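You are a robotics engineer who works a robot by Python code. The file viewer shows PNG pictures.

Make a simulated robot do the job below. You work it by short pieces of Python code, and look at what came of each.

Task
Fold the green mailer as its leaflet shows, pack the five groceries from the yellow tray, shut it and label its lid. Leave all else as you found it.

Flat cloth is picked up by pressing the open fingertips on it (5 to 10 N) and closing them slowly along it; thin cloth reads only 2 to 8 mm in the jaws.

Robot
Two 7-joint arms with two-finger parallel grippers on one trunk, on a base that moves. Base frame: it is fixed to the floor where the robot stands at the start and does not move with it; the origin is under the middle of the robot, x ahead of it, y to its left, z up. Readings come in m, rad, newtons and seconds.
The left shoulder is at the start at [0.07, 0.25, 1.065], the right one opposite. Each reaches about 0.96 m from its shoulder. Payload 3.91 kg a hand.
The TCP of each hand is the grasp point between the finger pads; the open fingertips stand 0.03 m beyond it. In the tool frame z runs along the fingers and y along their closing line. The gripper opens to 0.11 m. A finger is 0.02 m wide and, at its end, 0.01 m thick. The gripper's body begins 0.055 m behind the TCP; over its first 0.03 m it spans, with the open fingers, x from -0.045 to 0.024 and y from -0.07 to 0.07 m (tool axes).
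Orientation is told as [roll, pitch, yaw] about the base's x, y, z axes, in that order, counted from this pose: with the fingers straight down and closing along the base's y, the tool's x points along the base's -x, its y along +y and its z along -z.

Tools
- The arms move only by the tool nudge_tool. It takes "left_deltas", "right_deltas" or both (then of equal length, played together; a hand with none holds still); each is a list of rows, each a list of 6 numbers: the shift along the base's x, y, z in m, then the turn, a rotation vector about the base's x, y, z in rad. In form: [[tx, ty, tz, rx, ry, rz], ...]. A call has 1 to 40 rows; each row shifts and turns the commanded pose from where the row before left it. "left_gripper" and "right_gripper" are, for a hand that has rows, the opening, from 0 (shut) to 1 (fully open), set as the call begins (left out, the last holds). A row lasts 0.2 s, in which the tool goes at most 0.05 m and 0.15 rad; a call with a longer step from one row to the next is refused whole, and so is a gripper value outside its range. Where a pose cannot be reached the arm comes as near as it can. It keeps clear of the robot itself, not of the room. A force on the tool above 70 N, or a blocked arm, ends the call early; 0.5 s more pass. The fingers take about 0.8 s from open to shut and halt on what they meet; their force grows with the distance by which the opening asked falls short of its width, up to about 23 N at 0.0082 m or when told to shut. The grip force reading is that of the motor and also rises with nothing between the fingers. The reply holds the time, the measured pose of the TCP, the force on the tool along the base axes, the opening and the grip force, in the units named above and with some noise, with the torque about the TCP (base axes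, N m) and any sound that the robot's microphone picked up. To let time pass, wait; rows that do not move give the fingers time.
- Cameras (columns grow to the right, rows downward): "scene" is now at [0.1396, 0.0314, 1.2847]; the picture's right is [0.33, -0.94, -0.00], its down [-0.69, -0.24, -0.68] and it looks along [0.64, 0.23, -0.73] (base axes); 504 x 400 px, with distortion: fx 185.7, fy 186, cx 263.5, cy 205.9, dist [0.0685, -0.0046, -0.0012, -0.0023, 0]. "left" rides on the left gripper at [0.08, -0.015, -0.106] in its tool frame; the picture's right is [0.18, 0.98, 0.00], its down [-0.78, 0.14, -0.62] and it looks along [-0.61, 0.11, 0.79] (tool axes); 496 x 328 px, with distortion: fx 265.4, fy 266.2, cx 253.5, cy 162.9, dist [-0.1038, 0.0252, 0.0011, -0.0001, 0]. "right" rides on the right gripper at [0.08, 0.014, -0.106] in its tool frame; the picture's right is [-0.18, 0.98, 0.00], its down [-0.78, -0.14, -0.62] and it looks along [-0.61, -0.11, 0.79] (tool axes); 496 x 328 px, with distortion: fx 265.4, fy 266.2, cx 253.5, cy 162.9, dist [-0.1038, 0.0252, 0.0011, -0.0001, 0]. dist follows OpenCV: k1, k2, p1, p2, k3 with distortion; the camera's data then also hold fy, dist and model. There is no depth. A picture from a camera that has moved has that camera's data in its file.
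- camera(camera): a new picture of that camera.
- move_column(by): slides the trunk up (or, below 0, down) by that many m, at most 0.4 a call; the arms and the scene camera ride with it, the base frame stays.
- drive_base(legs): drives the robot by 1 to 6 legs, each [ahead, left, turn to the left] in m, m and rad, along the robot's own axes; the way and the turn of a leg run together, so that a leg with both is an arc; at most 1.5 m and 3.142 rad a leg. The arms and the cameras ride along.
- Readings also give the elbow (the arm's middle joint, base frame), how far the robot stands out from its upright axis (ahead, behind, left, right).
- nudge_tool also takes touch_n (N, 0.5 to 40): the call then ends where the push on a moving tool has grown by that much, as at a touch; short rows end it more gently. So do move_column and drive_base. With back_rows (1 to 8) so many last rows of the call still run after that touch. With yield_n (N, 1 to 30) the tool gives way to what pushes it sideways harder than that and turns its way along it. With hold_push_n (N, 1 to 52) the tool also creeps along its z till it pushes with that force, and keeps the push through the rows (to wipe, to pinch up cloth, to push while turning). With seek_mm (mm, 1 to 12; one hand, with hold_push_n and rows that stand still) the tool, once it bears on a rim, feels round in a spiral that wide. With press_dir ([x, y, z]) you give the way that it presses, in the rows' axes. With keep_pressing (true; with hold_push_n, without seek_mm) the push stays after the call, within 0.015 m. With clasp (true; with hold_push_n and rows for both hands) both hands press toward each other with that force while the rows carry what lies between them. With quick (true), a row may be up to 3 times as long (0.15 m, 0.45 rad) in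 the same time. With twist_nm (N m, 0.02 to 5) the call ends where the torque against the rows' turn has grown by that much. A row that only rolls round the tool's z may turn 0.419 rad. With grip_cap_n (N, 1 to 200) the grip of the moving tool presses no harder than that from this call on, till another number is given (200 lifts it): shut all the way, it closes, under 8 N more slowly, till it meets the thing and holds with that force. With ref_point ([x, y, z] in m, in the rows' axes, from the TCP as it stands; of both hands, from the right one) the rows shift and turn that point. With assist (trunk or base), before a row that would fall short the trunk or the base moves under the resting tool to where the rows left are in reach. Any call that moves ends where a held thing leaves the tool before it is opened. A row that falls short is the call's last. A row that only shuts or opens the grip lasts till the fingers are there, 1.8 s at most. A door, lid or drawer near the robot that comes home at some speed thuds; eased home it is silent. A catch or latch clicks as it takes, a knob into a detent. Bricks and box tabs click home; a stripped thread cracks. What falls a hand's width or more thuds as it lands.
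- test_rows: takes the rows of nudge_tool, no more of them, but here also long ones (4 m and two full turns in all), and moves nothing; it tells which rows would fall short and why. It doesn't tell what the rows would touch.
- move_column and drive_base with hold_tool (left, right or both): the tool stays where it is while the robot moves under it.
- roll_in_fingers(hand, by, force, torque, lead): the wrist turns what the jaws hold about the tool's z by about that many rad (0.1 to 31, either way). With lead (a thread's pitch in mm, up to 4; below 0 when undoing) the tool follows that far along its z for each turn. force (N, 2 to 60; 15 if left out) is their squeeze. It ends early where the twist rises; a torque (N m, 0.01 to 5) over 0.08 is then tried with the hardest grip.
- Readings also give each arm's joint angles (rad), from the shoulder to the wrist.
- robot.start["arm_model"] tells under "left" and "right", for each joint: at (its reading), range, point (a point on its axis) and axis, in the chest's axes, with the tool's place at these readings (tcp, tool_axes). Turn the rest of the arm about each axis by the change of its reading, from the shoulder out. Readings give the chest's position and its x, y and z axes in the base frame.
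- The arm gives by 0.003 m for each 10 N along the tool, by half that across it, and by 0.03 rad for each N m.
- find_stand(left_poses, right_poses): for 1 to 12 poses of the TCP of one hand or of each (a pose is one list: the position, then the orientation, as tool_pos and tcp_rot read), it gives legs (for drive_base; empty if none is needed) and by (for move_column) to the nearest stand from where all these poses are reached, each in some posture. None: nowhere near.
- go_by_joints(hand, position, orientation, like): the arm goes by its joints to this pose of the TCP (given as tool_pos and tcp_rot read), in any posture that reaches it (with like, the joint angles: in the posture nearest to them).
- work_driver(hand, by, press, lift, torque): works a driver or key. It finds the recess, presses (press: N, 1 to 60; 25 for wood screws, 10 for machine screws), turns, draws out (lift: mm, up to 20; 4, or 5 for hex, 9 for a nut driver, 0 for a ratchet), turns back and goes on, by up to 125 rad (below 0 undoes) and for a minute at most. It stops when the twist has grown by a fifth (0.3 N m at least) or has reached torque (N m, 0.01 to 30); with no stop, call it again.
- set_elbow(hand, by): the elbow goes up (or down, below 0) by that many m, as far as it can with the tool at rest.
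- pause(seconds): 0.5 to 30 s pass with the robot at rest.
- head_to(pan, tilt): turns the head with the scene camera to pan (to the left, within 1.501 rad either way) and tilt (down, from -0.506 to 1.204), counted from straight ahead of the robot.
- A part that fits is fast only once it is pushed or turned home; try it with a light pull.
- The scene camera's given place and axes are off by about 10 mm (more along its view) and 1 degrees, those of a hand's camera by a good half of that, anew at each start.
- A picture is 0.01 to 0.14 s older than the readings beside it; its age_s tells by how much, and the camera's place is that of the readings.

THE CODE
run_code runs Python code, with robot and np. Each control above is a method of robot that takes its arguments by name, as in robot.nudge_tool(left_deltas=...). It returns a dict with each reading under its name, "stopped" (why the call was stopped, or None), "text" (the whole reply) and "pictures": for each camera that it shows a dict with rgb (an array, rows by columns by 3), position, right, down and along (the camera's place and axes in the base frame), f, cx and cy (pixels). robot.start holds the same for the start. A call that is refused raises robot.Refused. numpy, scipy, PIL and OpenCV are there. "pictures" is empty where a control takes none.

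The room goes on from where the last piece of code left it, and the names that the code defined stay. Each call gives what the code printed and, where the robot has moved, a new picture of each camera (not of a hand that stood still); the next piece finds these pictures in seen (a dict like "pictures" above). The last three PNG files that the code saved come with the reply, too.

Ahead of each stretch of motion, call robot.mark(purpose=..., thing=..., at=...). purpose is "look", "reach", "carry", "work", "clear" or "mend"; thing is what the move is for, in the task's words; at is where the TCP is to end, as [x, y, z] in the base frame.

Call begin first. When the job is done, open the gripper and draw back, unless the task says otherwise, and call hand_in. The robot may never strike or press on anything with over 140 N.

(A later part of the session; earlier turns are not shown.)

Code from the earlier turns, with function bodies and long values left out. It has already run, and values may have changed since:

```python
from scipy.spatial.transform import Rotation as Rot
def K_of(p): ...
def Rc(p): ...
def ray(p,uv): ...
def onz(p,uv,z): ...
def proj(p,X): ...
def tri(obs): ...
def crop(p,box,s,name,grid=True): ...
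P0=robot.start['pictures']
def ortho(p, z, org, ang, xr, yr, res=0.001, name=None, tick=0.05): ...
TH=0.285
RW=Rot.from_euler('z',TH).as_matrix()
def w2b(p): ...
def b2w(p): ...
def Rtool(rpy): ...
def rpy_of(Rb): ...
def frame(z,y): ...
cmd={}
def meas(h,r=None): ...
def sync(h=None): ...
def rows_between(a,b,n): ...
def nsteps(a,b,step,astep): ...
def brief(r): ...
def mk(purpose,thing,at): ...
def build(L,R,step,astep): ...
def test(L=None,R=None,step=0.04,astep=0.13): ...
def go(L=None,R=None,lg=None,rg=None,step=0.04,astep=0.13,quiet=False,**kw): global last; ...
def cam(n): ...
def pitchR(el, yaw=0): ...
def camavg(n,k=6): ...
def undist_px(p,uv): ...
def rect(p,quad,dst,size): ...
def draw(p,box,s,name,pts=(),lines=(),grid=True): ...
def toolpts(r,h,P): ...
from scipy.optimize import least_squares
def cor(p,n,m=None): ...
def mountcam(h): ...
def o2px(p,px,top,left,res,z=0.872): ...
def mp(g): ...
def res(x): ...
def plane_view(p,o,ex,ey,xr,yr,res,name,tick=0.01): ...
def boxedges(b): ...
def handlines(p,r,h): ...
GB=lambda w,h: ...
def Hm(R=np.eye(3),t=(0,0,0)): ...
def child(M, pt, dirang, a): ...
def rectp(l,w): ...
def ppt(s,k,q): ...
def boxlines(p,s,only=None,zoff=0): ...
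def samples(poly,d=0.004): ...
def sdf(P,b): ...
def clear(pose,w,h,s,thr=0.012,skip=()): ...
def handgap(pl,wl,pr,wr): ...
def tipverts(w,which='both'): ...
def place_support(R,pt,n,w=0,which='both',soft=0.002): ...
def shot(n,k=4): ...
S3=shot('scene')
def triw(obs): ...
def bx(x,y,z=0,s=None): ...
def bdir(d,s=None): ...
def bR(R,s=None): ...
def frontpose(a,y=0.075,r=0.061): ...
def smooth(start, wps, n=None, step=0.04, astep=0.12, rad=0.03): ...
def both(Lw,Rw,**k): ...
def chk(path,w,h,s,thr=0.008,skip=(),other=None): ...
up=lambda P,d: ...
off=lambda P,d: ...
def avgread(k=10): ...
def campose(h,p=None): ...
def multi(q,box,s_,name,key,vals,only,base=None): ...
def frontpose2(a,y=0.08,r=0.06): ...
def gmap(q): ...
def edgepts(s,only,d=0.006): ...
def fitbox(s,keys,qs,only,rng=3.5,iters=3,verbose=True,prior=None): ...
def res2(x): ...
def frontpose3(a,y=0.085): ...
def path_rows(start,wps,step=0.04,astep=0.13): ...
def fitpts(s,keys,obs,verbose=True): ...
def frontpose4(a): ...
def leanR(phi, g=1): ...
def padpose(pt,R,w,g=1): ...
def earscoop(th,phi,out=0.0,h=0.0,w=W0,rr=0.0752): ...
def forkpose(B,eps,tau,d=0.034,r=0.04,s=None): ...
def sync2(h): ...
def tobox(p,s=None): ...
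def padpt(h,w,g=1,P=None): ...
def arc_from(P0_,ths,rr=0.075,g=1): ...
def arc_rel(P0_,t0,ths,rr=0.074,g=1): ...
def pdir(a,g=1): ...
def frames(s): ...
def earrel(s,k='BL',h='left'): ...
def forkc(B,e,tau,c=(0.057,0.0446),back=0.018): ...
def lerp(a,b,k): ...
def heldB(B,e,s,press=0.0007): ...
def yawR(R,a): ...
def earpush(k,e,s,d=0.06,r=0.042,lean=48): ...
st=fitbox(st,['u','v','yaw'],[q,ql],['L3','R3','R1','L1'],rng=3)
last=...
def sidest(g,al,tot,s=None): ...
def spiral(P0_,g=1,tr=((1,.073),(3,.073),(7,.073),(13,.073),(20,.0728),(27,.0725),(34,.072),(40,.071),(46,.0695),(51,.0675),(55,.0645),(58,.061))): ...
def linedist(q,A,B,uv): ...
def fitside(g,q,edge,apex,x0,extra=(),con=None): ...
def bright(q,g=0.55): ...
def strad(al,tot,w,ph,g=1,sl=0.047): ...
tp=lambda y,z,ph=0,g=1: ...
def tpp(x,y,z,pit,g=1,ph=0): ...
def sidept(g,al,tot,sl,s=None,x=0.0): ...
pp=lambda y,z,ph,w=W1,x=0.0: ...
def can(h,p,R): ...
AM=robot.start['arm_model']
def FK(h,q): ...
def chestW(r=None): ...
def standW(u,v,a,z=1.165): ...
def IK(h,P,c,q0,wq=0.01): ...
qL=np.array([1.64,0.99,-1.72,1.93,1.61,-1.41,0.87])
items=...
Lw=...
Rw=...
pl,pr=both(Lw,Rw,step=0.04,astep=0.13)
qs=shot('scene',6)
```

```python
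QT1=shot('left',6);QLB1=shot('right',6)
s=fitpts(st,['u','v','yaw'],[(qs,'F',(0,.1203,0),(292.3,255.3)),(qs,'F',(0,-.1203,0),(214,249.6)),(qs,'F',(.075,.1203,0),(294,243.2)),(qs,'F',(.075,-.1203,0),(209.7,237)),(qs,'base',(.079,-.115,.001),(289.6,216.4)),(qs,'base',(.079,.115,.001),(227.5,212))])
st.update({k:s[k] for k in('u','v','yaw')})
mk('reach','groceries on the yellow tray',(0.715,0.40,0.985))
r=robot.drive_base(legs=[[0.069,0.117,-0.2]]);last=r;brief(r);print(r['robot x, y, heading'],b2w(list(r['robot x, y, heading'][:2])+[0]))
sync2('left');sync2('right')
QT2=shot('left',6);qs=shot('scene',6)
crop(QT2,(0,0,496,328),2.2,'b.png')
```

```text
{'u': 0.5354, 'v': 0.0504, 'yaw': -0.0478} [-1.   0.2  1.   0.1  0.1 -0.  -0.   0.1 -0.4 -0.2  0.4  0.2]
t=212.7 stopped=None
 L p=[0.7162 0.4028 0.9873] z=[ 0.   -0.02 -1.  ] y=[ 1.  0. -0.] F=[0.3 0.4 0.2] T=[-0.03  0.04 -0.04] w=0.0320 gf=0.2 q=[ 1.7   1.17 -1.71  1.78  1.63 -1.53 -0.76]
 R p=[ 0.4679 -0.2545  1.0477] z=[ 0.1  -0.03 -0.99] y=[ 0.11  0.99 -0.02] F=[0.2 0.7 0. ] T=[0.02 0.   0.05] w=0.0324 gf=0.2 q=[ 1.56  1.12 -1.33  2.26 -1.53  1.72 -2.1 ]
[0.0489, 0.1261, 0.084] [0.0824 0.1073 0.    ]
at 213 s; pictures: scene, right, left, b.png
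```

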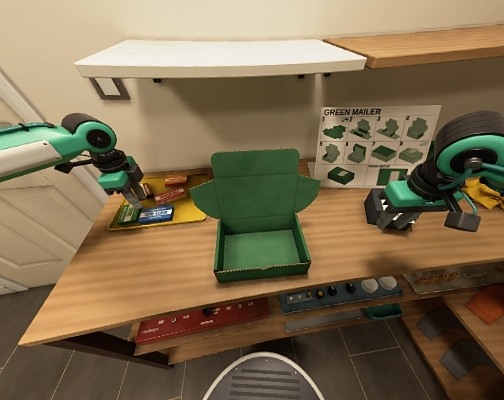

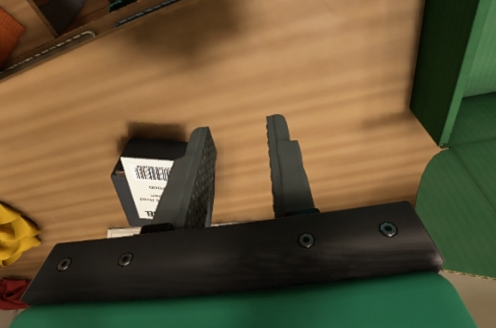

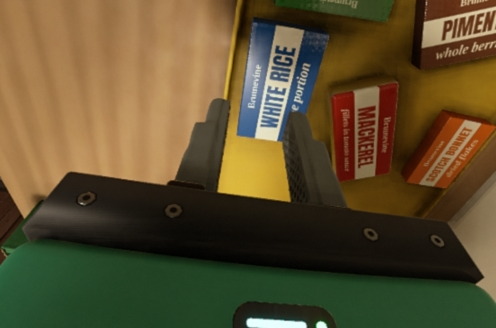

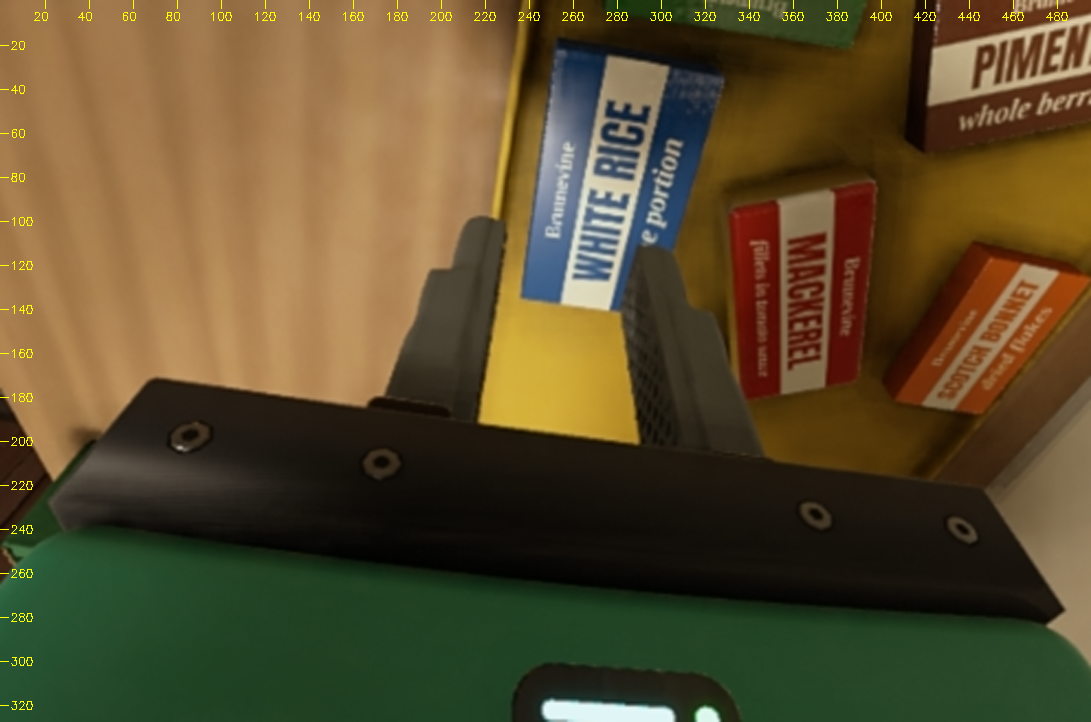

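```python
crop(bright(QT1,0.7),(330,20,496,250),5,'a.png');crop(bright(QT2,0.7),(215,0,365,160),7,'b.png');crop(bright(QT2,0.7),(320,0,496,210),6,'c.png')
print(b2w(QT1['position']),b2w(QT2['position']))
```

```text
[0.5385 0.4819 1.0882] [0.7033 0.4769 1.09  ]
at 213 s; pictures: a.png, b.png, c.png
```

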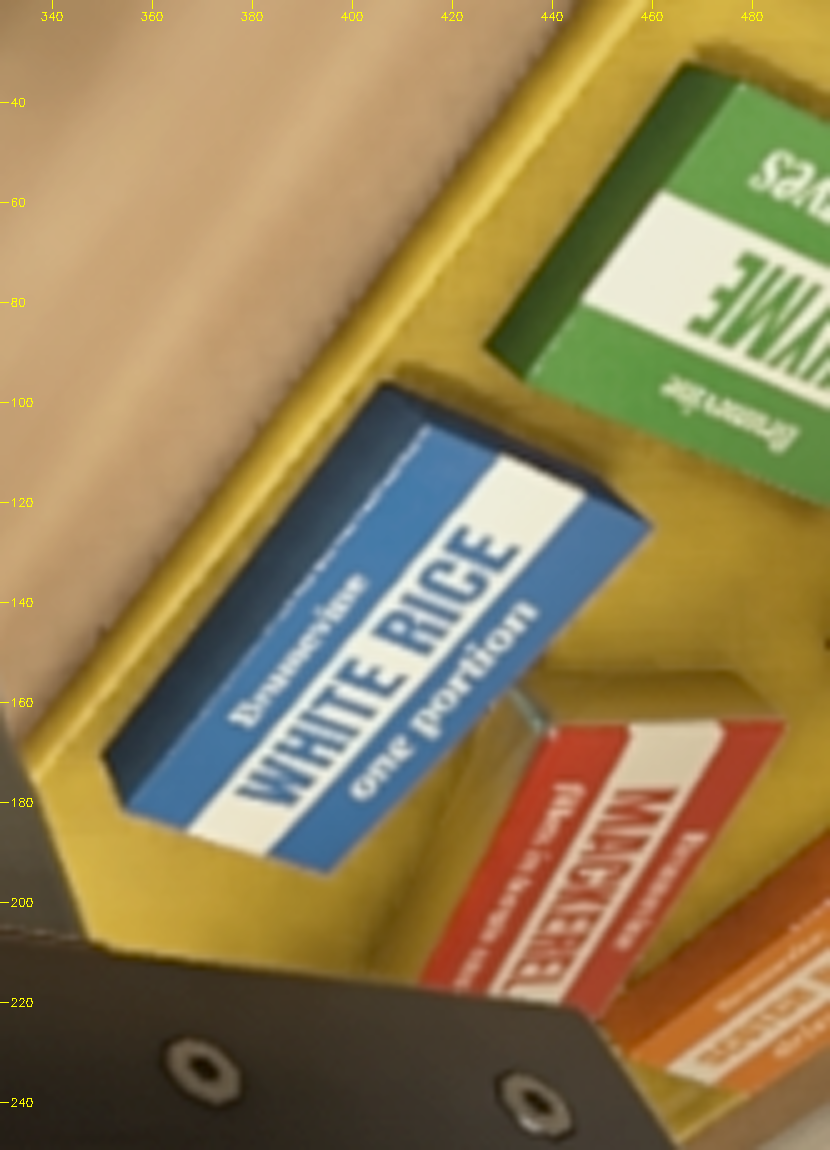

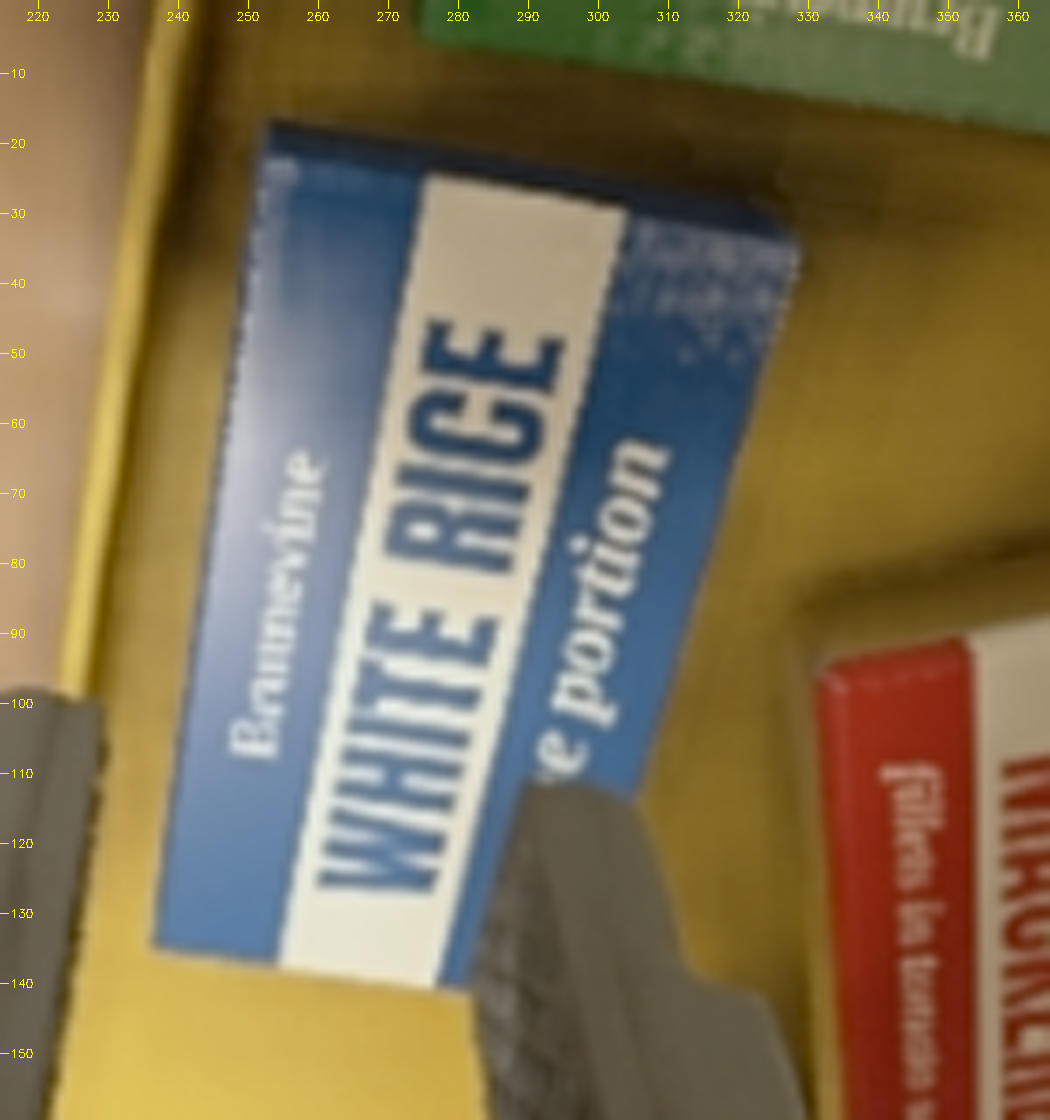

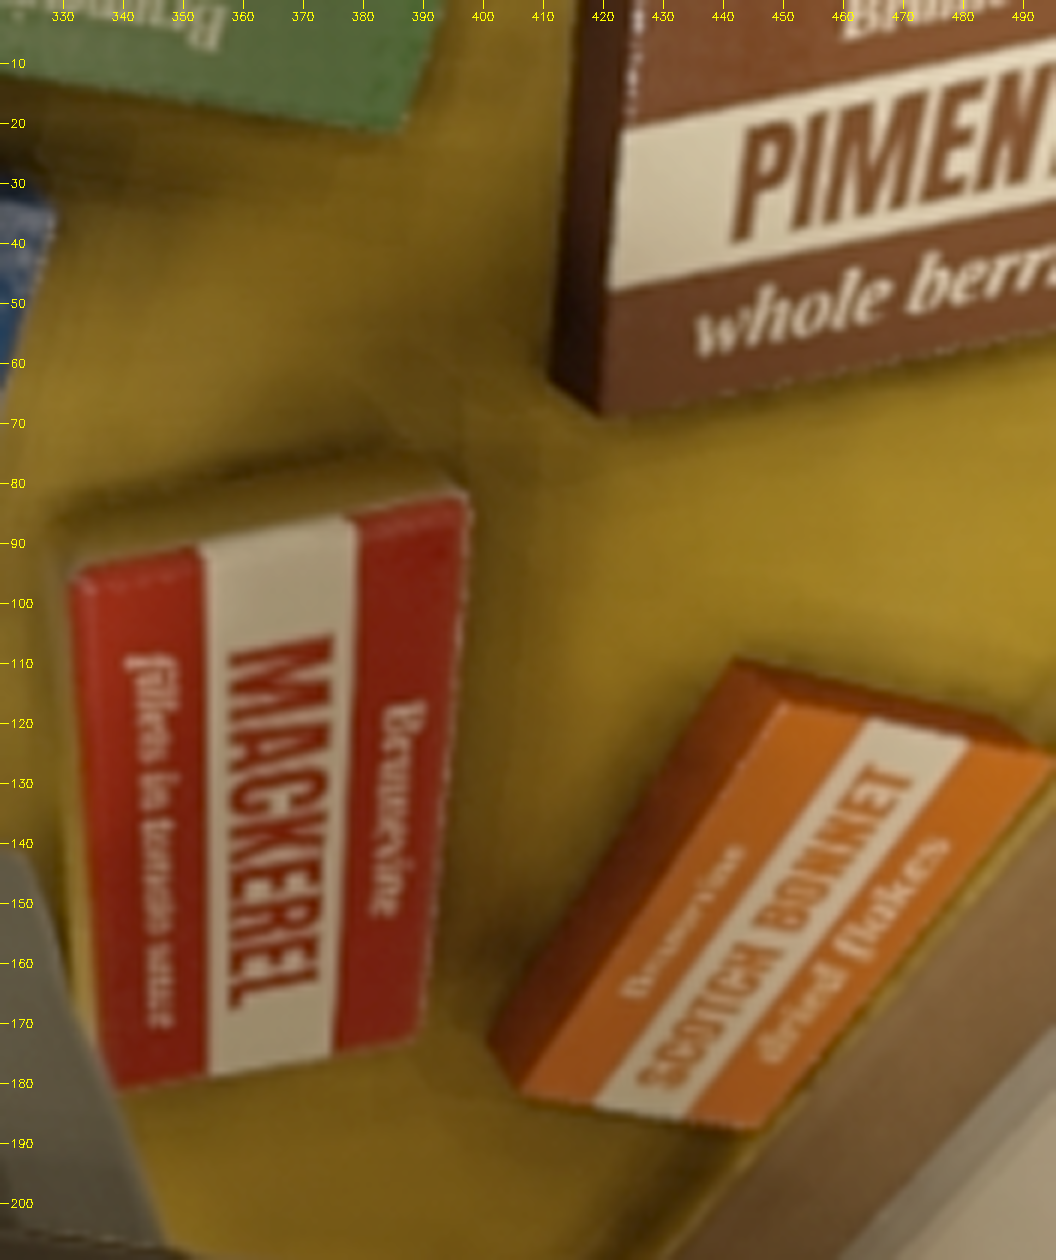

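```python
T=lambda a,b:triw([(QT1,a),(QT2,b)])
print('blue top FL',T((415.3,104.3),(252,21)));print('blue band',T((430,110.2),(275.3,24.3)),T((446.8,118.3),(304,29.5)))
print('blue top BL',T((460.4,124.6),(328.8,34)));print('blue top FR',T((354.4,181),(236.3,135)));print('blue bot FL',T((406.2,95.6),(253,16.5)))
print('red FL',T((440,165),(331.5,93.5)),'BL',T((486.7,163.3),(397.5,81.5)),'band',T((455.3,164.2),(352.5,90.5)),T((473.3,163.7),(377.5,85.5)))
print('green FR',T((434.5,96),(274.7,4.7)))
print('orange FR',T((454.5,230),(406.2,181.3)),T((462.7,233.2),(418.3,183.3)),T((472.5,236.3),(433.5,185.5)))
def cuboid(c,z0):
    u,v,a,L,Wd,H=c;e=np.array([np.cos(a),np.sin(a),0]);n=np.array([-e[1],e[0],0])
    return lambda i,j,k:np.array([u,v,z0])+i*L/2*e+j*Wd/2*n+np.array([0,0,k*H])
def fitcub(c0,obs,z0,fit_z=False):
    def f(x):
        C=cuboid(x[:6],x[6] if fit_z else z0);return np.r_[np.concatenate([proj(q,w2b(C(*ijk)))[0]-uv for q,ijk,uv in obs]),(x[:6]-np.array(c0))*np.array([5,5,.1,5,5,5])]
    so=least_squares(f,list(c0)+[z0],x_scale=[.01,.01,.1,.01,.01,.01,.01]);print(so.x.round(4),'res',np.abs(so.fun[:-6]).max().round(1));return so.x[:6]
# long axis e; for items lying along v: e=+v, n=-u
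cb=fitcub([.74,.39,1.57,.1,.06,.022],[(QT1,(1,1,1),(415.3,104.3)),(QT1,(1,-1,1),(460.4,124.6)),(QT1,(-1,1,1),(354.4,181)),(QT1,(-1,-1,1),(395.3,194.3)),(QT1,(1,1,0),(406.2,95.6)),(QT1,(-1,1,0),(350,170.3)),(QT1,(1,-1,0),(449,114.5)),(QT2,(1,1,1),(252,21)),(QT2,(1,-1,1),(328.8,34)),(QT2,(-1,1,1),(236.3,135)),(QT2,(1,1,0),(253,16.5))],0.863,True)
```

```text
blue top FL (array([0.7071, 0.4398, 0.8815]), [array([ 0.1, -0.2]), array([-0. ,  0.2])])
blue band (array([0.7241, 0.4409, 0.8815]), [array([ 0.1, -0.1]), array([-0. ,  0.2])]) (array([0.7456, 0.4413, 0.8815]), [array([ 0.2, -0.3]), array([-0.1,  0.4])])
blue top BL (array([0.7649, 0.4418, 0.8805]), [array([ 0.3, -0.4]), array([-0.2,  0.6])])
blue top FR (array([0.7104, 0.3414, 0.8815]), [array([-0.1,  0.3]), array([ 0.1, -0.4])])
blue bot FL (array([0.7076, 0.4397, 0.8629]), [array([ 0.2, -0.4]), array([-0.1,  0.5])])
red FL (array([0.7829, 0.397 , 0.882 ]), [array([ 0.3, -0.6]), array([-0.2,  0.8])]) BL (array([0.8351, 0.4186, 0.8797]), [array([ 0.3, -0.3]), array([-0.2,  0.5])]) band (array([0.7998, 0.4036, 0.8811]), [array([ 0. , -0.1]), array([-0. ,  0.1])]) (array([0.819 , 0.4122, 0.881 ]), [array([ 0.1, -0.1]), array([-0. ,  0.2])])
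green FR (array([0.7211, 0.4528, 0.8775]), [array([ 0.2, -0.3]), array([-0.1,  0.5])])
orange FR (array([0.9077, 0.3134, 0.8753]), [array([-0. ,  0.1]), array([ 0. , -0.1])]) (array([0.9214, 0.3148, 0.878 ]), [array([ 0.1, -0.2]), array([-0. ,  0.2])]) (array([0.9408, 0.3158, 0.8791]), [array([ 0.1, -0.3]), array([-0.1,  0.3])])
[0.7375 0.3914 1.6042 0.0989 0.0569 0.0187 0.8625] res 0.8
at 213 s; pictures: none, as the robot has not moved
```

```python
ZF=0.8625
cr=fitcub([.83,.36,1.95,.1,.057,.019],[(QT1,(1,1,1),(440,165)),(QT1,(1,-1,1),(486.7,163.3)),(QT2,(1,1,1),(331.3,93.5)),(QT2,(1,-1,1),(398,81)),(QT2,(-1,1,1),(338,181.3)),(QT2,(-1,-1,1),(389,172.7)),(QT1,(1,-1,0),(476,153.5)),(QT2,(1,-1,0),(388,74.5))],ZF)
co=fitcub([.935,.355,1.6,.085,.05,.016],[(QT2,(1,1,1),(450,116.3)),(QT2,(1,1,0),(442,109)),(QT2,(-1,1,1),(406.2,181.3)),(QT2,(-1,1,0),(400.5,173.5)),(QT2,(-1,-1,1),(445.5,187.8)),(QT2,(1,-1,1),(496,126.5)),(QT1,(-1,1,1),(454.5,230))],ZF)
P0l=cor(P0['left'],'left')
cg=fitcub([.765,.48,0.05,.085,.053,.015],[(QT1,(-1,-1,1),(434.5,96)),(QT1,(-1,-1,0),(426.5,88.5)),(QT1,(-1,1,1),(478,36.5)),(QT1,(-1,1,0),(467,31.5)),(QT2,(-1,-1,1),(274.7,4.7)),(QT2,(1,-1,1),(386,21.8))],ZF)
cp=fitcub([.88,.475,0.42,.085,.053,.016],[(QT2,(-1,-1,1),(419,69.3)),(QT2,(-1,-1,0),(411,62.5)),(S3,(-1,1,1),(162.8,172)),(S3,(1,1,1),(161,161.5)),(S3,(1,-1,1),(173.5,159.5)),(S3,(-1,-1,1),(175.8,170))],ZF)
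ortho(QT2,0.873,(0,0),TH,(0.66,1.0),(0.28,0.50),0.0004,'a.png',tick=0.02)
ortho(QT1,0.873,(0,0),TH,(0.66,1.0),(0.28,0.54),0.0004,'b.png',tick=0.02)
s=dict(st);draw(bright(qs),(180,140,340,295),6,'c.png',lines=boxlines(qs,s))
```

```text
[0.8303 0.3607 1.9953 0.1028 0.0549 0.018  0.8625] res 1.1
[0.9329 0.3565 1.5811 0.0846 0.0548 0.0142 0.8625] res 0.6
[0.7611 0.4829 0.0795 0.0843 0.0535 0.0145 0.8625] res 0.6
[0.8791 0.4767 0.4513 0.0922 0.0532 0.0154 0.8625] res 0.5
at 213 s; pictures: a.png, b.png, c.png
```

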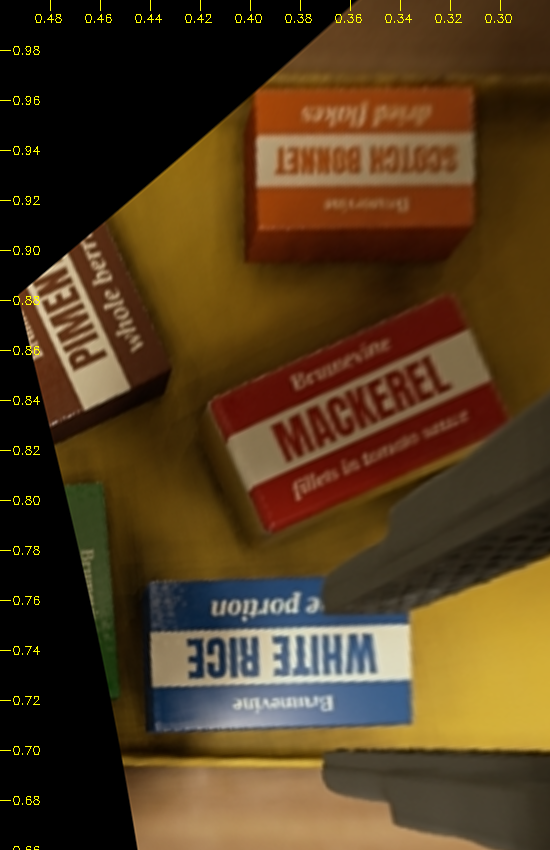

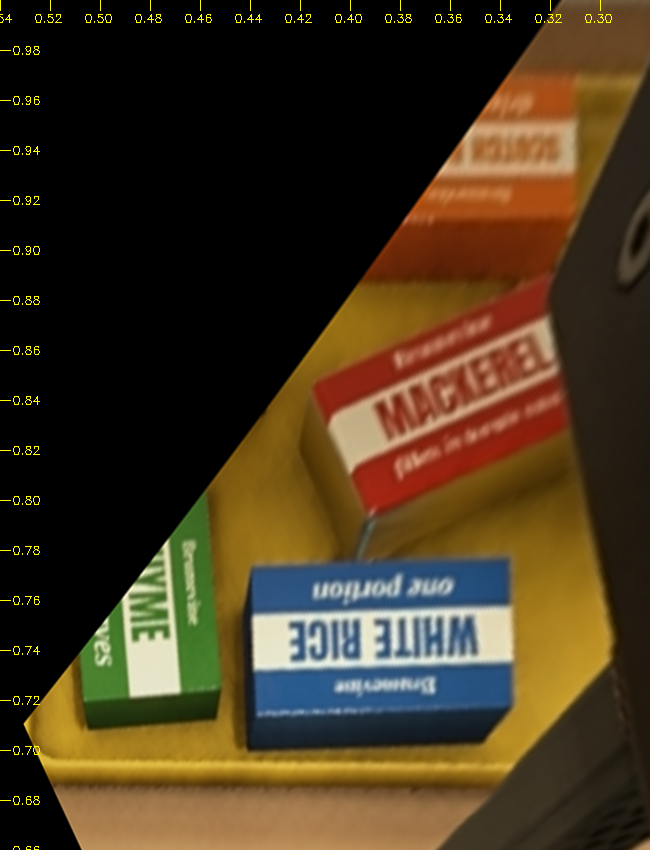

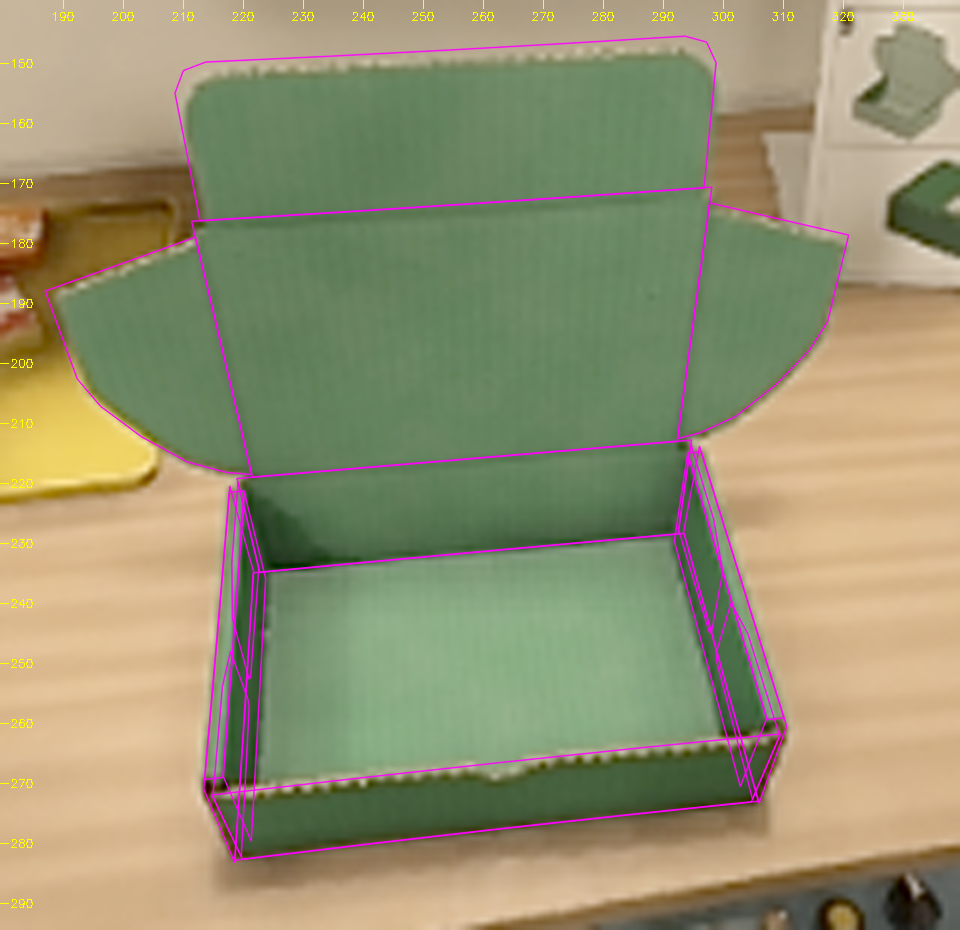

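```python
st['B']=85.5
def tipP(u,v,z,yaw,el=90):
    R=pitchR(el,yaw);return (np.array([u,v,z])-R@np.array([0,0,0.03]),R)
def cublines(q,c,z0=ZF):
    C=cuboid(c,z0);o=[]
    for k in(0,1): o.append(proj(q,np.array([C(i,j,k) for i,j in((1,1),(1,-1),(-1,-1),(-1,1),(1,1))])@RW.T))
    return o
def fingerlines(q,P,w):
    o=[]
    for g in(1,-1):
        V=np.array([[-.01,g*w/2,.03],[.01,g*w/2,.03],[.01,g*(w/2+.0095),.03],[-.01,g*(w/2+.0095),.03],[-.01,g*w/2,.03]])@P[1].T+P[0]
        o.append((proj(q,V@RW.T),(0,255,255)))
    return o
Gb=tipP(cb[0],cb[1],0.8715,np.degrees(cb[2])-180)
mk('reach','grocery: white rice',Gb[0])
go(L=smooth(cmd['left'],[up(Gb,0.024)],step=0.03),lg=0.063)
ql=shot('left')
draw(bright(ql,0.7),(100,0,420,230),3.4,'b.png',lines=cublines(ql,cb)+cublines(ql,cr)+fingerlines(ql,off(campose('left'),(0,0,-0.024)),0.063))
print(campose('left')[0]-up(Gb,0.024)[0],meas('left')[0]-up(Gb,0.024)[0])
```

```text
t=214.2 stopped=None
 L p=[0.7366 0.3923 0.9237] z=[-0. -0. -1.] y=[ 1.    0.03 -0.  ] F=[-0.3  0.1 -0.5] T=[-0.02 -0.01  0.01] w=0.0633 gf=0.1 q=[ 1.59  1.1  -1.73  1.7   1.56 -1.43 -0.74]
 R p=[ 0.4683 -0.2545  1.0476] z=[ 0.1  -0.03 -0.99] y=[ 0.11  0.99 -0.02] F=[ 0.8 -0.1 -0.4] T=[-0.   -0.01 -0.03] w=0.0324 gf=0.1 q=[ 1.56  1.12 -1.33  2.26 -1.53  1.72 -2.1 ]
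  left joints allow a turn about the tool's z of: [2.269, -3.665]
[ 0.0013  0.0016 -0.0004] [-0.0009  0.0009 -0.0018]
at 214 s; pictures: scene, left, b.png
```

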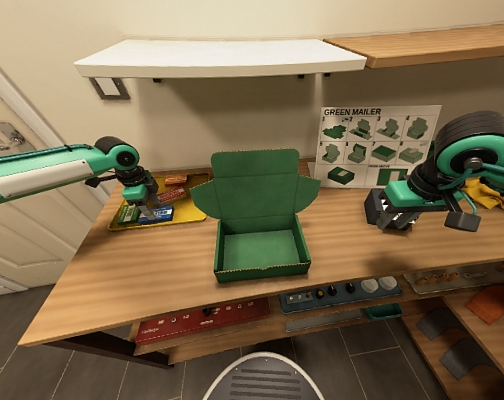

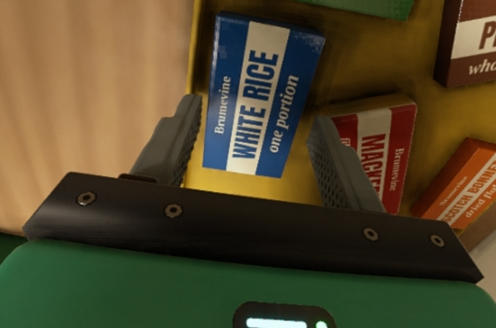

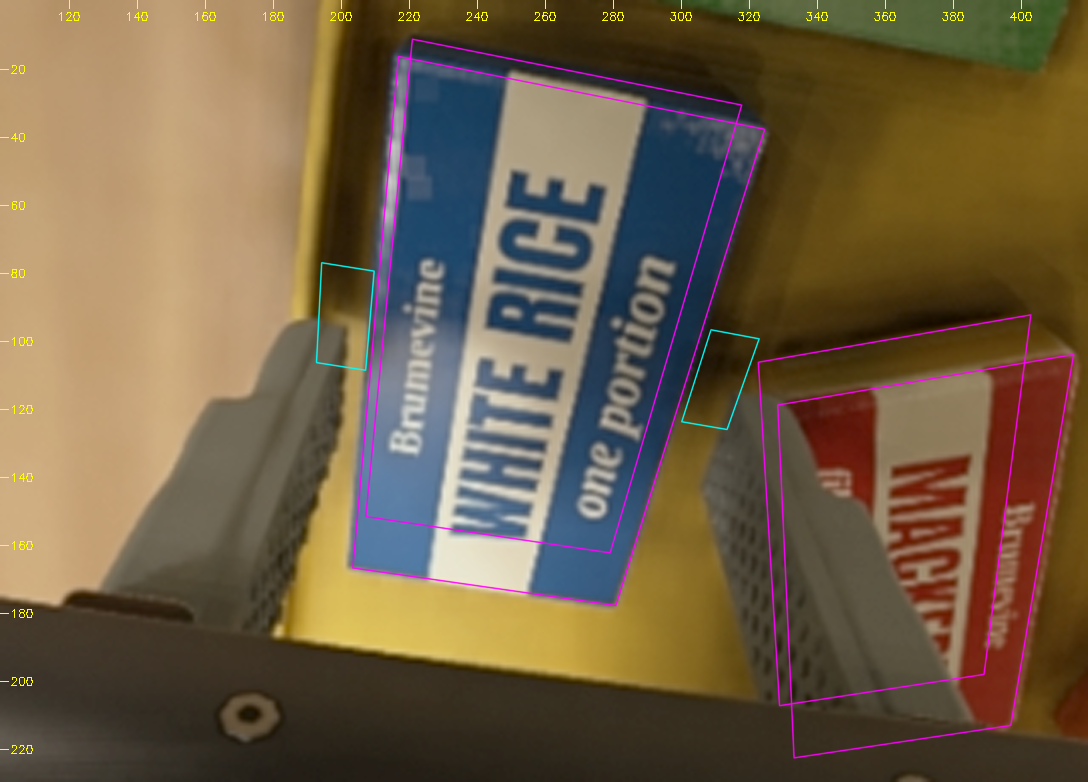

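```python
def boxP(x,y,ztip,yaw): 
    p=bx(x,y,0);return tipP(p[0],p[1],ztip,yaw+np.degrees(st['yaw']))
ZBF=0.8618  # box floor
go(L=[Gb+(2,)],quiet=True);print(b2w(last['left_ft_force']).round(1))
go(L=[Gb+(2,)],lg=0.0515,quiet=True);print(last['left_gripper_width'],last['left_finger_force'],b2w(last['left_ft_force']).round(1))
Db=boxP(0.018,0.054,ZBF+0.009,-90)
if 0.053<last['left_gripper_width']<0.06:
    wp=[up(Gb,0.04),tipP(0.60,0.37,0.965,-89),tipP(0.548,0.29,0.972,-91),boxP(0.014,0.075,0.968,-90),up(Db,0.05)]
    pl=smooth(cmd['left'],wp,step=0.04,rad=0.04)
    chk(pl,0.057,'left',st,thr=0.008)
    t=test(L=pl)
    if 'every row' in t['text']:
        mk('carry','grocery: white rice',Db[0])
        go(L=pl)
        ql=shot('left');qs=shot('scene')
        draw(bright(ql,0.7),(0,0,496,230),2.2,'b.png',lines=boxlines(ql,st,only=['base','F','B','L3','R3']))
        print(b2w(last['left_elbow']))
```

```text
[0.2 1.4 6.2]
0.0577 13.6 [-3.   2.   8.3]
14 rows: every row is in reach
t=220.0 stopped=None
 L p=[0.5556 0.1032 0.9491] z=[ 0. -0. -1.] y=[ 1.   -0.05  0.  ] F=[-0.2 -0.  -0.7] T=[-0.01 -0.01  0.  ] w=0.0577 gf=13.3 q=[ 1.64  0.58 -1.72  2.08  1.57 -1.45  0.08]
 R p=[ 0.4697 -0.2561  1.049 ] z=[ 0.1  -0.03 -0.99] y=[ 0.11  0.99 -0.02] F=[-0.8  0.5  0. ] T=[-0.02 -0.01 -0.01] w=0.0324 gf=0.1 q=[ 1.57  1.12 -1.32  2.26 -1.52  1.72 -2.1 ]
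  left joints allow a turn about the tool's z of: [2.967, -2.967]
[0.5761 0.4708 1.1835]
at 220 s; pictures: scene, left, b.png
```

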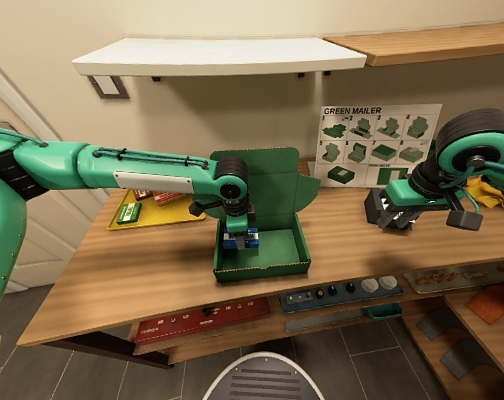

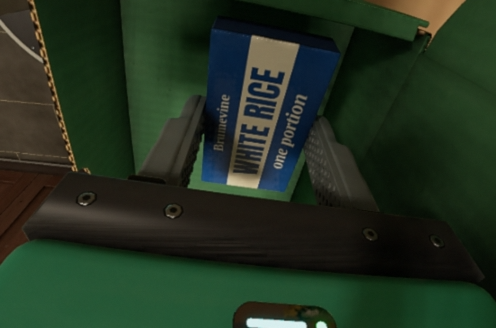

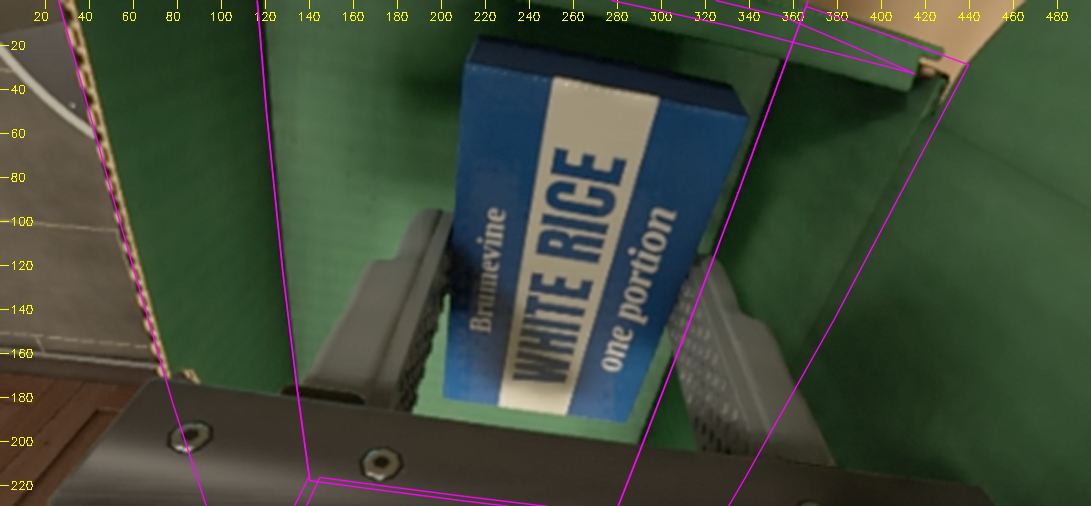

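```python
def fittop(c,obs):
    def f(x):
        C=cuboid([x[0],x[1],x[2],c[3],c[4],c[5]],x[3]);return np.concatenate([proj(q,w2b(C(*ijk)))[0]-uv for q,ijk,uv in obs])
    so=least_squares(f,[c[0],c[1],c[2],c[6]],x_scale=[.01,.01,.1,.01]);print(so.x.round(4),'res',np.abs(so.fun).max().round(1));return so.x
x=fittop([.555,.103,1.52,.099,.0575,.019,.91],[(ql,(1,1,1),(211,28.5)),(ql,(1,-1,1),(340,52.5)),(ql,(-1,1,1),(200,180)),(ql,(-1,-1,1),(284,191))])
Pc=campose('left');print('bottom below tips',Pc[0][2]-0.03-x[3],'offset',x[:2]-Pc[0][:2])
st['v']=0.0488;st['u']=0.5345
dz=float(np.clip(Pc[0][2]-0.03-x[3],0.008,0.014))
Db=boxP(0.018,0.054,ZBF+dz,-90)
go(L=[up(Db,0.005)+(2,)],quiet=True)
go(L=[up(Db,-0.006)+(3,)],touch_n=2.5)
print(cmd['left'][0][2]-0.03-ZBF)
```

```text
[0.5588 0.0988 1.5176 0.9015] res 5.7
bottom below tips 0.01753875578606845 offset [ 0.0004 -0.0037]
t=221.8 stopped=stopped in row 2 (left hand): the force on the tool changed by as much as was asked; the commanded pose now lies on the row's line, as far along as the tool got
 L p=[0.5565 0.1015 0.9089] z=[ 0. -0. -1.] y=[ 1.   -0.05  0.  ] F=[-0.1  0.  -1.6] T=[0.   0.01 0.05] w=0.0577 gf=14.0 q=[ 1.58  0.57 -1.77  2.06  1.48 -1.4   0.08]
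 R p=[ 0.4698 -0.2561  1.049 ] z=[ 0.1  -0.03 -0.99] y=[ 0.11  0.99 -0.02] F=[ 0.   0.8 -0.6] T=[ 0.    0.   -0.01] w=0.0324 gf=0.0 q=[ 1.56  1.12 -1.33  2.26 -1.52  1.72 -2.1 ]
  left joints allow a turn about the tool's z of: [2.967, -2.967]
  stopped in row 2 (left hand): the force on the tool changed by as much as was asked; the commanded pose now lies on the row's line, as far along as the tool got
0.017099999999999893
at 222 s; pictures: scene, left
```

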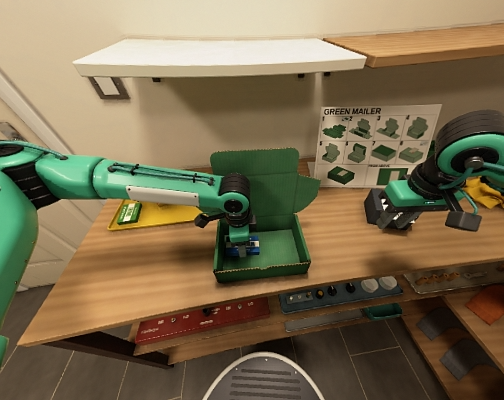

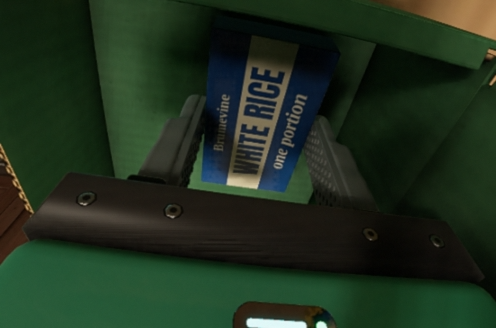

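```python
go(L=[up(cmd['left'],-0.009)+(3,)],touch_n=7)
print(cmd['left'][0][2]-0.03-ZBF)
ql=shot('left');crop(bright(ql,0.6),(100,0,420,230),3,'b.png')
```

```text
t=222.7 stopped=None
 L p=[0.5553 0.1022 0.9021] z=[-0.   -0.01 -1.  ] y=[ 1.   -0.05 -0.  ] F=[ 2.5 -0.4  3.6] T=[-0.14 -0.02  0.07] w=0.0577 gf=14.0 q=[ 1.57  0.57 -1.77  2.06  1.47 -1.39  0.09]
 R p=[ 0.47   -0.2561  1.0489] z=[ 0.1  -0.03 -0.99] y=[ 0.11  0.99 -0.02] F=[ 0.3 -0.8 -0.3] T=[0.01 0.02 0.02] w=0.0324 gf=0.0 q=[ 1.56  1.12 -1.33  2.26 -1.52  1.72 -2.1 ]
  left joints allow a turn about the tool's z of: [2.967, -2.967]
0.008099999999999885
at 223 s; pictures: scene, left, b.png
```

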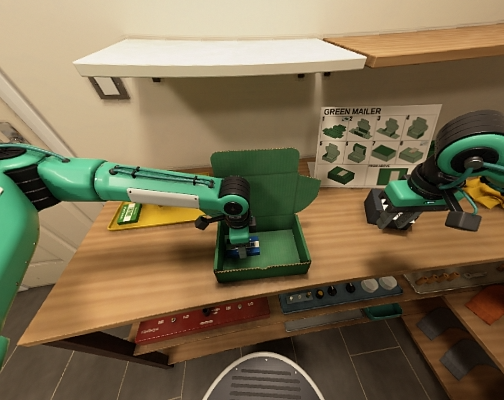

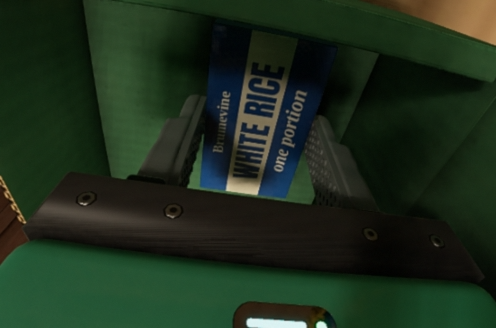

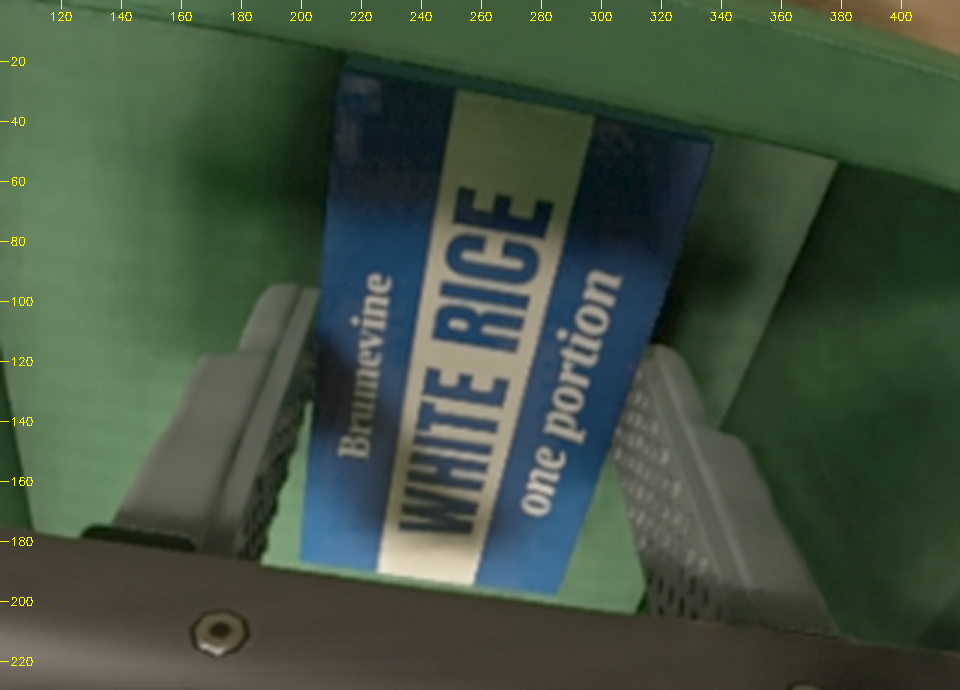

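```python
mk('clear','grocery: white rice',cmd['left'][0])
go(L=[up(cmd['left'],0.001)+(1,)],lg=0.068,quiet=True)
sync2('left')
Gr=tipP(cr[0],cr[1],0.8665,np.degrees(cr[2])-180)
wp=[boxP(0.014,0.06,0.955,-90),tipP(0.548,0.29,0.962,-88),tipP(0.62,0.36,0.95,-82),up(Gr,0.055),up(Gr,0.028)]
pl=smooth(cmd['left'],wp,step=0.04,rad=0.04)
chk(pl,0.068,'left',st,thr=0.008)
t=test(L=pl)
if 'every row' in t['text']:
    mk('reach','grocery: mackerel',Gr[0])
    go(L=pl)
    ql=shot('left');qs=shot('scene')
    draw(bright(ql,0.7),(60,0,460,230),2.7,'b.png',lines=cublines(ql,cr)+cublines(ql,co)+cublines(ql,cp)+fingerlines(ql,off(campose('left'),(0,0,-0.028)),0.068))
    print(campose('left')[0]-up(Gr,0.028)[0],meas('left')[0]-up(Gr,0.028)[0])
    draw(bright(qs),(180,140,340,295),6,'c.png',lines=boxlines(qs,st,only=['F','B','base']))
```

```text
16 rows: every row is in reach
t=227.8 stopped=None
 L p=[0.829  0.3602 0.9235] z=[ 0. -0. -1.] y=[0.91 0.41 0.  ] F=[ 0.2 -0.4  0.1] T=[-0.01 -0.02 -0.02] w=0.0675 gf=0.1 q=[ 1.61  0.87 -1.75  1.35  1.63 -1.43 -0.48]
 R p=[ 0.4693 -0.2539  1.0486] z=[ 0.1  -0.03 -0.99] y=[ 0.11  0.99 -0.02] F=[ 0.8  0.3 -0.3] T=[-0.04  0.    0.  ] w=0.0324 gf=0.2 q=[ 1.57  1.12 -1.32  2.25 -1.51  1.73 -2.1 ]
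  left joints allow a turn about the tool's z of: [2.443, -3.491]
[-0.0003 -0.0004  0.0007] [-0.0013 -0.0005 -0.001 ]
at 228 s; pictures: scene, left, b.png, c.png
```

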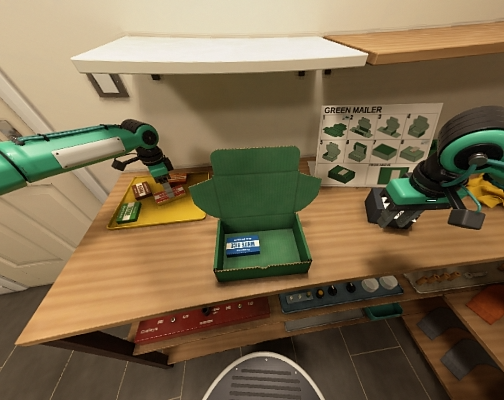

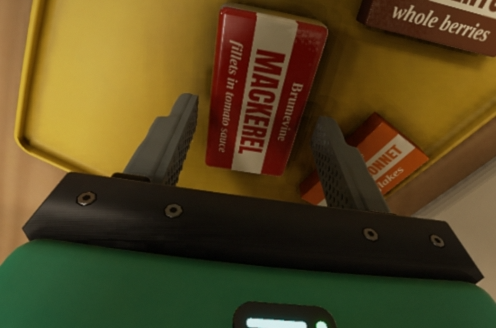

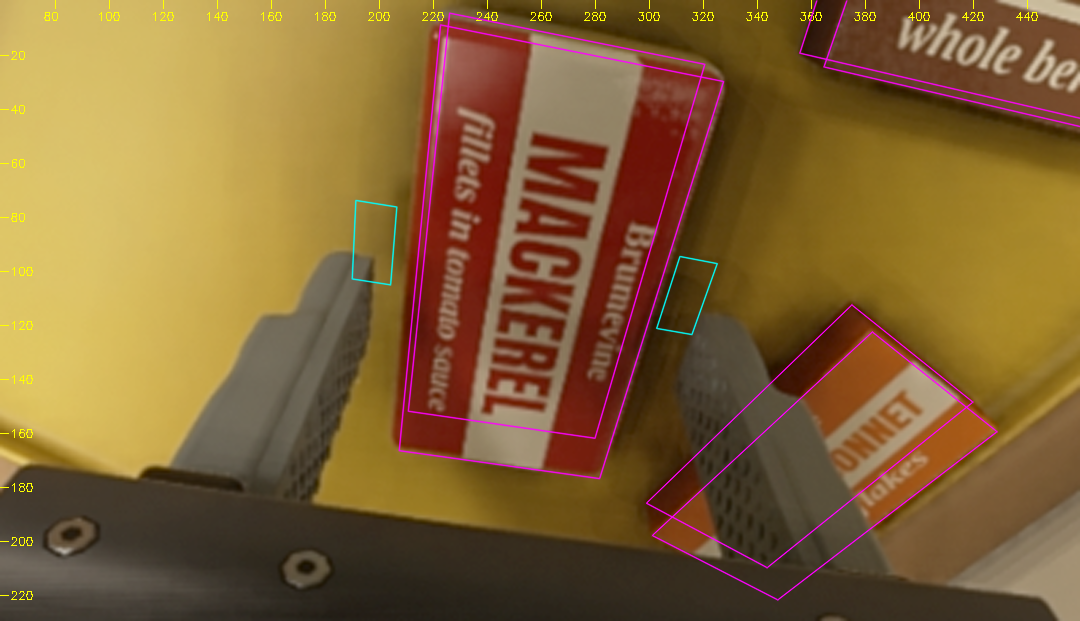

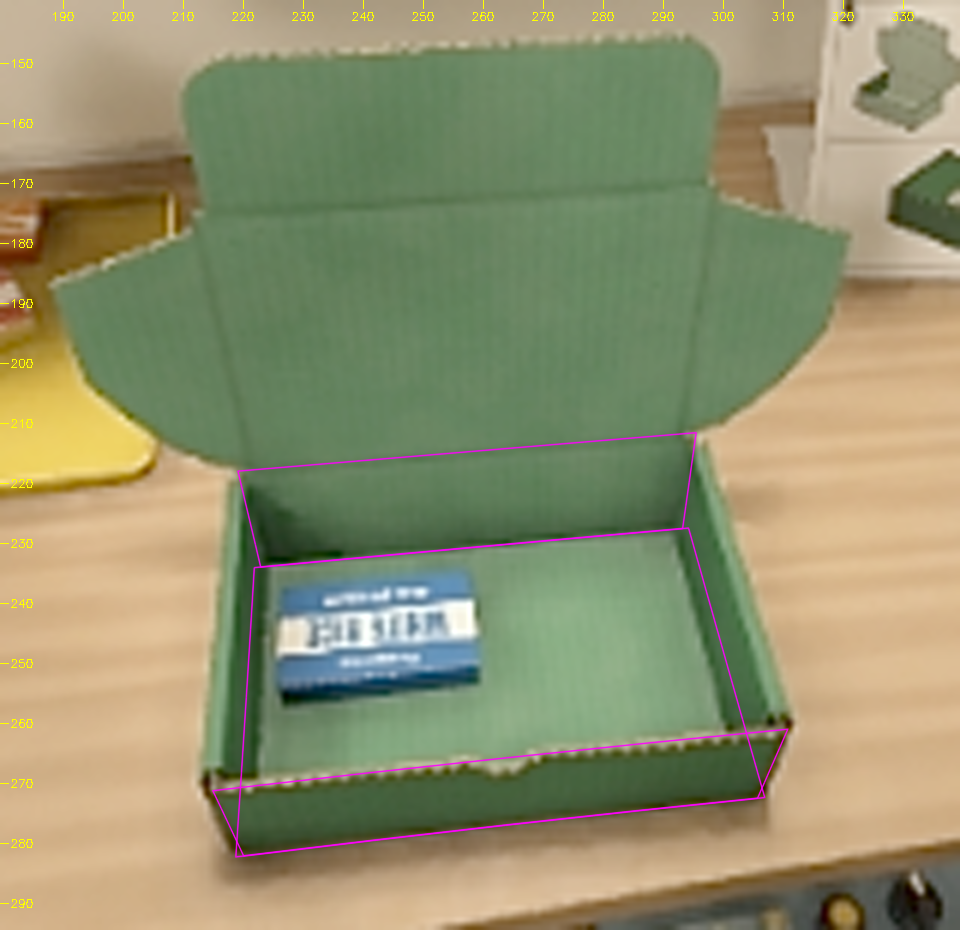

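```python
xb=fittop([.555,.103,1.52,.099,.0575,.019,ZBF],[(qs,(1,-1,1),(226.5,237.5)),(qs,(-1,-1,1),(257.5,234.7)),(qs,(-1,1,1),(259.3,250.3)),(qs,(1,1,1),(226,253.5))])
print([tobox(b2w(onz(qs,uv,ZBF+0.019)[0])).round(4) for uv in[(226.5,237.5),(257.5,234.7),(259.3,250.3),(226,253.5)]])
go(L=[Gr+(2,)],quiet=True);print(b2w(last['left_ft_force']).round(1))
go(L=[Gr+(2,)],lg=0.0485,quiet=True);print(last['left_gripper_width'],last['left_finger_force'],b2w(last['left_ft_force']).round(1))
Dr=boxP(0.018,-0.054,ZBF+0.004,-90)
if 0.052<last['left_gripper_width']<0.06:
    wp=[up(Gr,0.05),tipP(0.62,0.36,0.958,-82),tipP(0.548,0.29,0.964,-89),boxP(0.012,-0.03,0.962,-90),up(Dr,0.05),up(Dr,0.028)]
    pl=smooth(cmd['left'],wp,step=0.04,rad=0.04)
    chk(pl,0.057,'left',st,thr=0.008)
    c=chestW();q=last['left_joint angles']
    for P in pl[::3]+pl[-1:]:
        q,e,m,pts=IK('left',P,c,q)
    print(pts[3].round(3),pts[5].round(3),handgap(pl[-1],0.057,cmd['right'],0.032))
    t=test(L=pl)
    if 'every row' in t['text']:
        mk('carry','grocery: mackerel',Dr[0])
        go(L=pl)
        ql=shot('left');qs=shot('scene')
        draw(bright(ql,0.6),(0,0,496,230),2.2,'b.png',lines=boxlines(ql,st,only=['base','F','B','L3','R3']))
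        print(b2w(last['left_elbow']))
```

```text
[0.5603 0.1028 1.5215 0.8586] res 0.2
[array([0.0496, 0.1045, 0.0206]), array([0.0491, 0.006 , 0.0206]), array([-0.0076,  0.0054,  0.0206]), array([-0.0069,  0.1041,  0.0206])]
[0.8 0.2 0. ]
0.0577 20.2 [ 0.1 -0.   0.1]
[0.6   0.357 1.169] [ 0.55  -0.006  1.114] (0.149, 'wrist', 'body')
19 rows: every row is in reach
t=234.5 stopped=None
 L p=[ 0.549  -0.0059  0.9225] z=[-0.  0. -1.] y=[ 1.   -0.05 -0.  ] F=[-0.3  0.7 -2. ] T=[ 0.    0.01 -0.01] w=0.0577 gf=20.6 q=[ 1.61  0.29 -1.74  1.87  1.56 -1.41  0.16]
 R p=[ 0.4693 -0.2562  1.0487] z=[ 0.1  -0.03 -0.99] y=[ 0.11  0.99 -0.02] F=[ 1.   0.5 -0.2] T=[-0.02  0.02  0.02] w=0.0324 gf=0.1 q=[ 1.57  1.12 -1.32  2.26 -1.52  1.72 -2.1 ]
  left joints allow a turn about the tool's z of: [3.142, -2.793]
[0.5994 0.3558 1.1775]
at 235 s; pictures: scene, left, b.png
```

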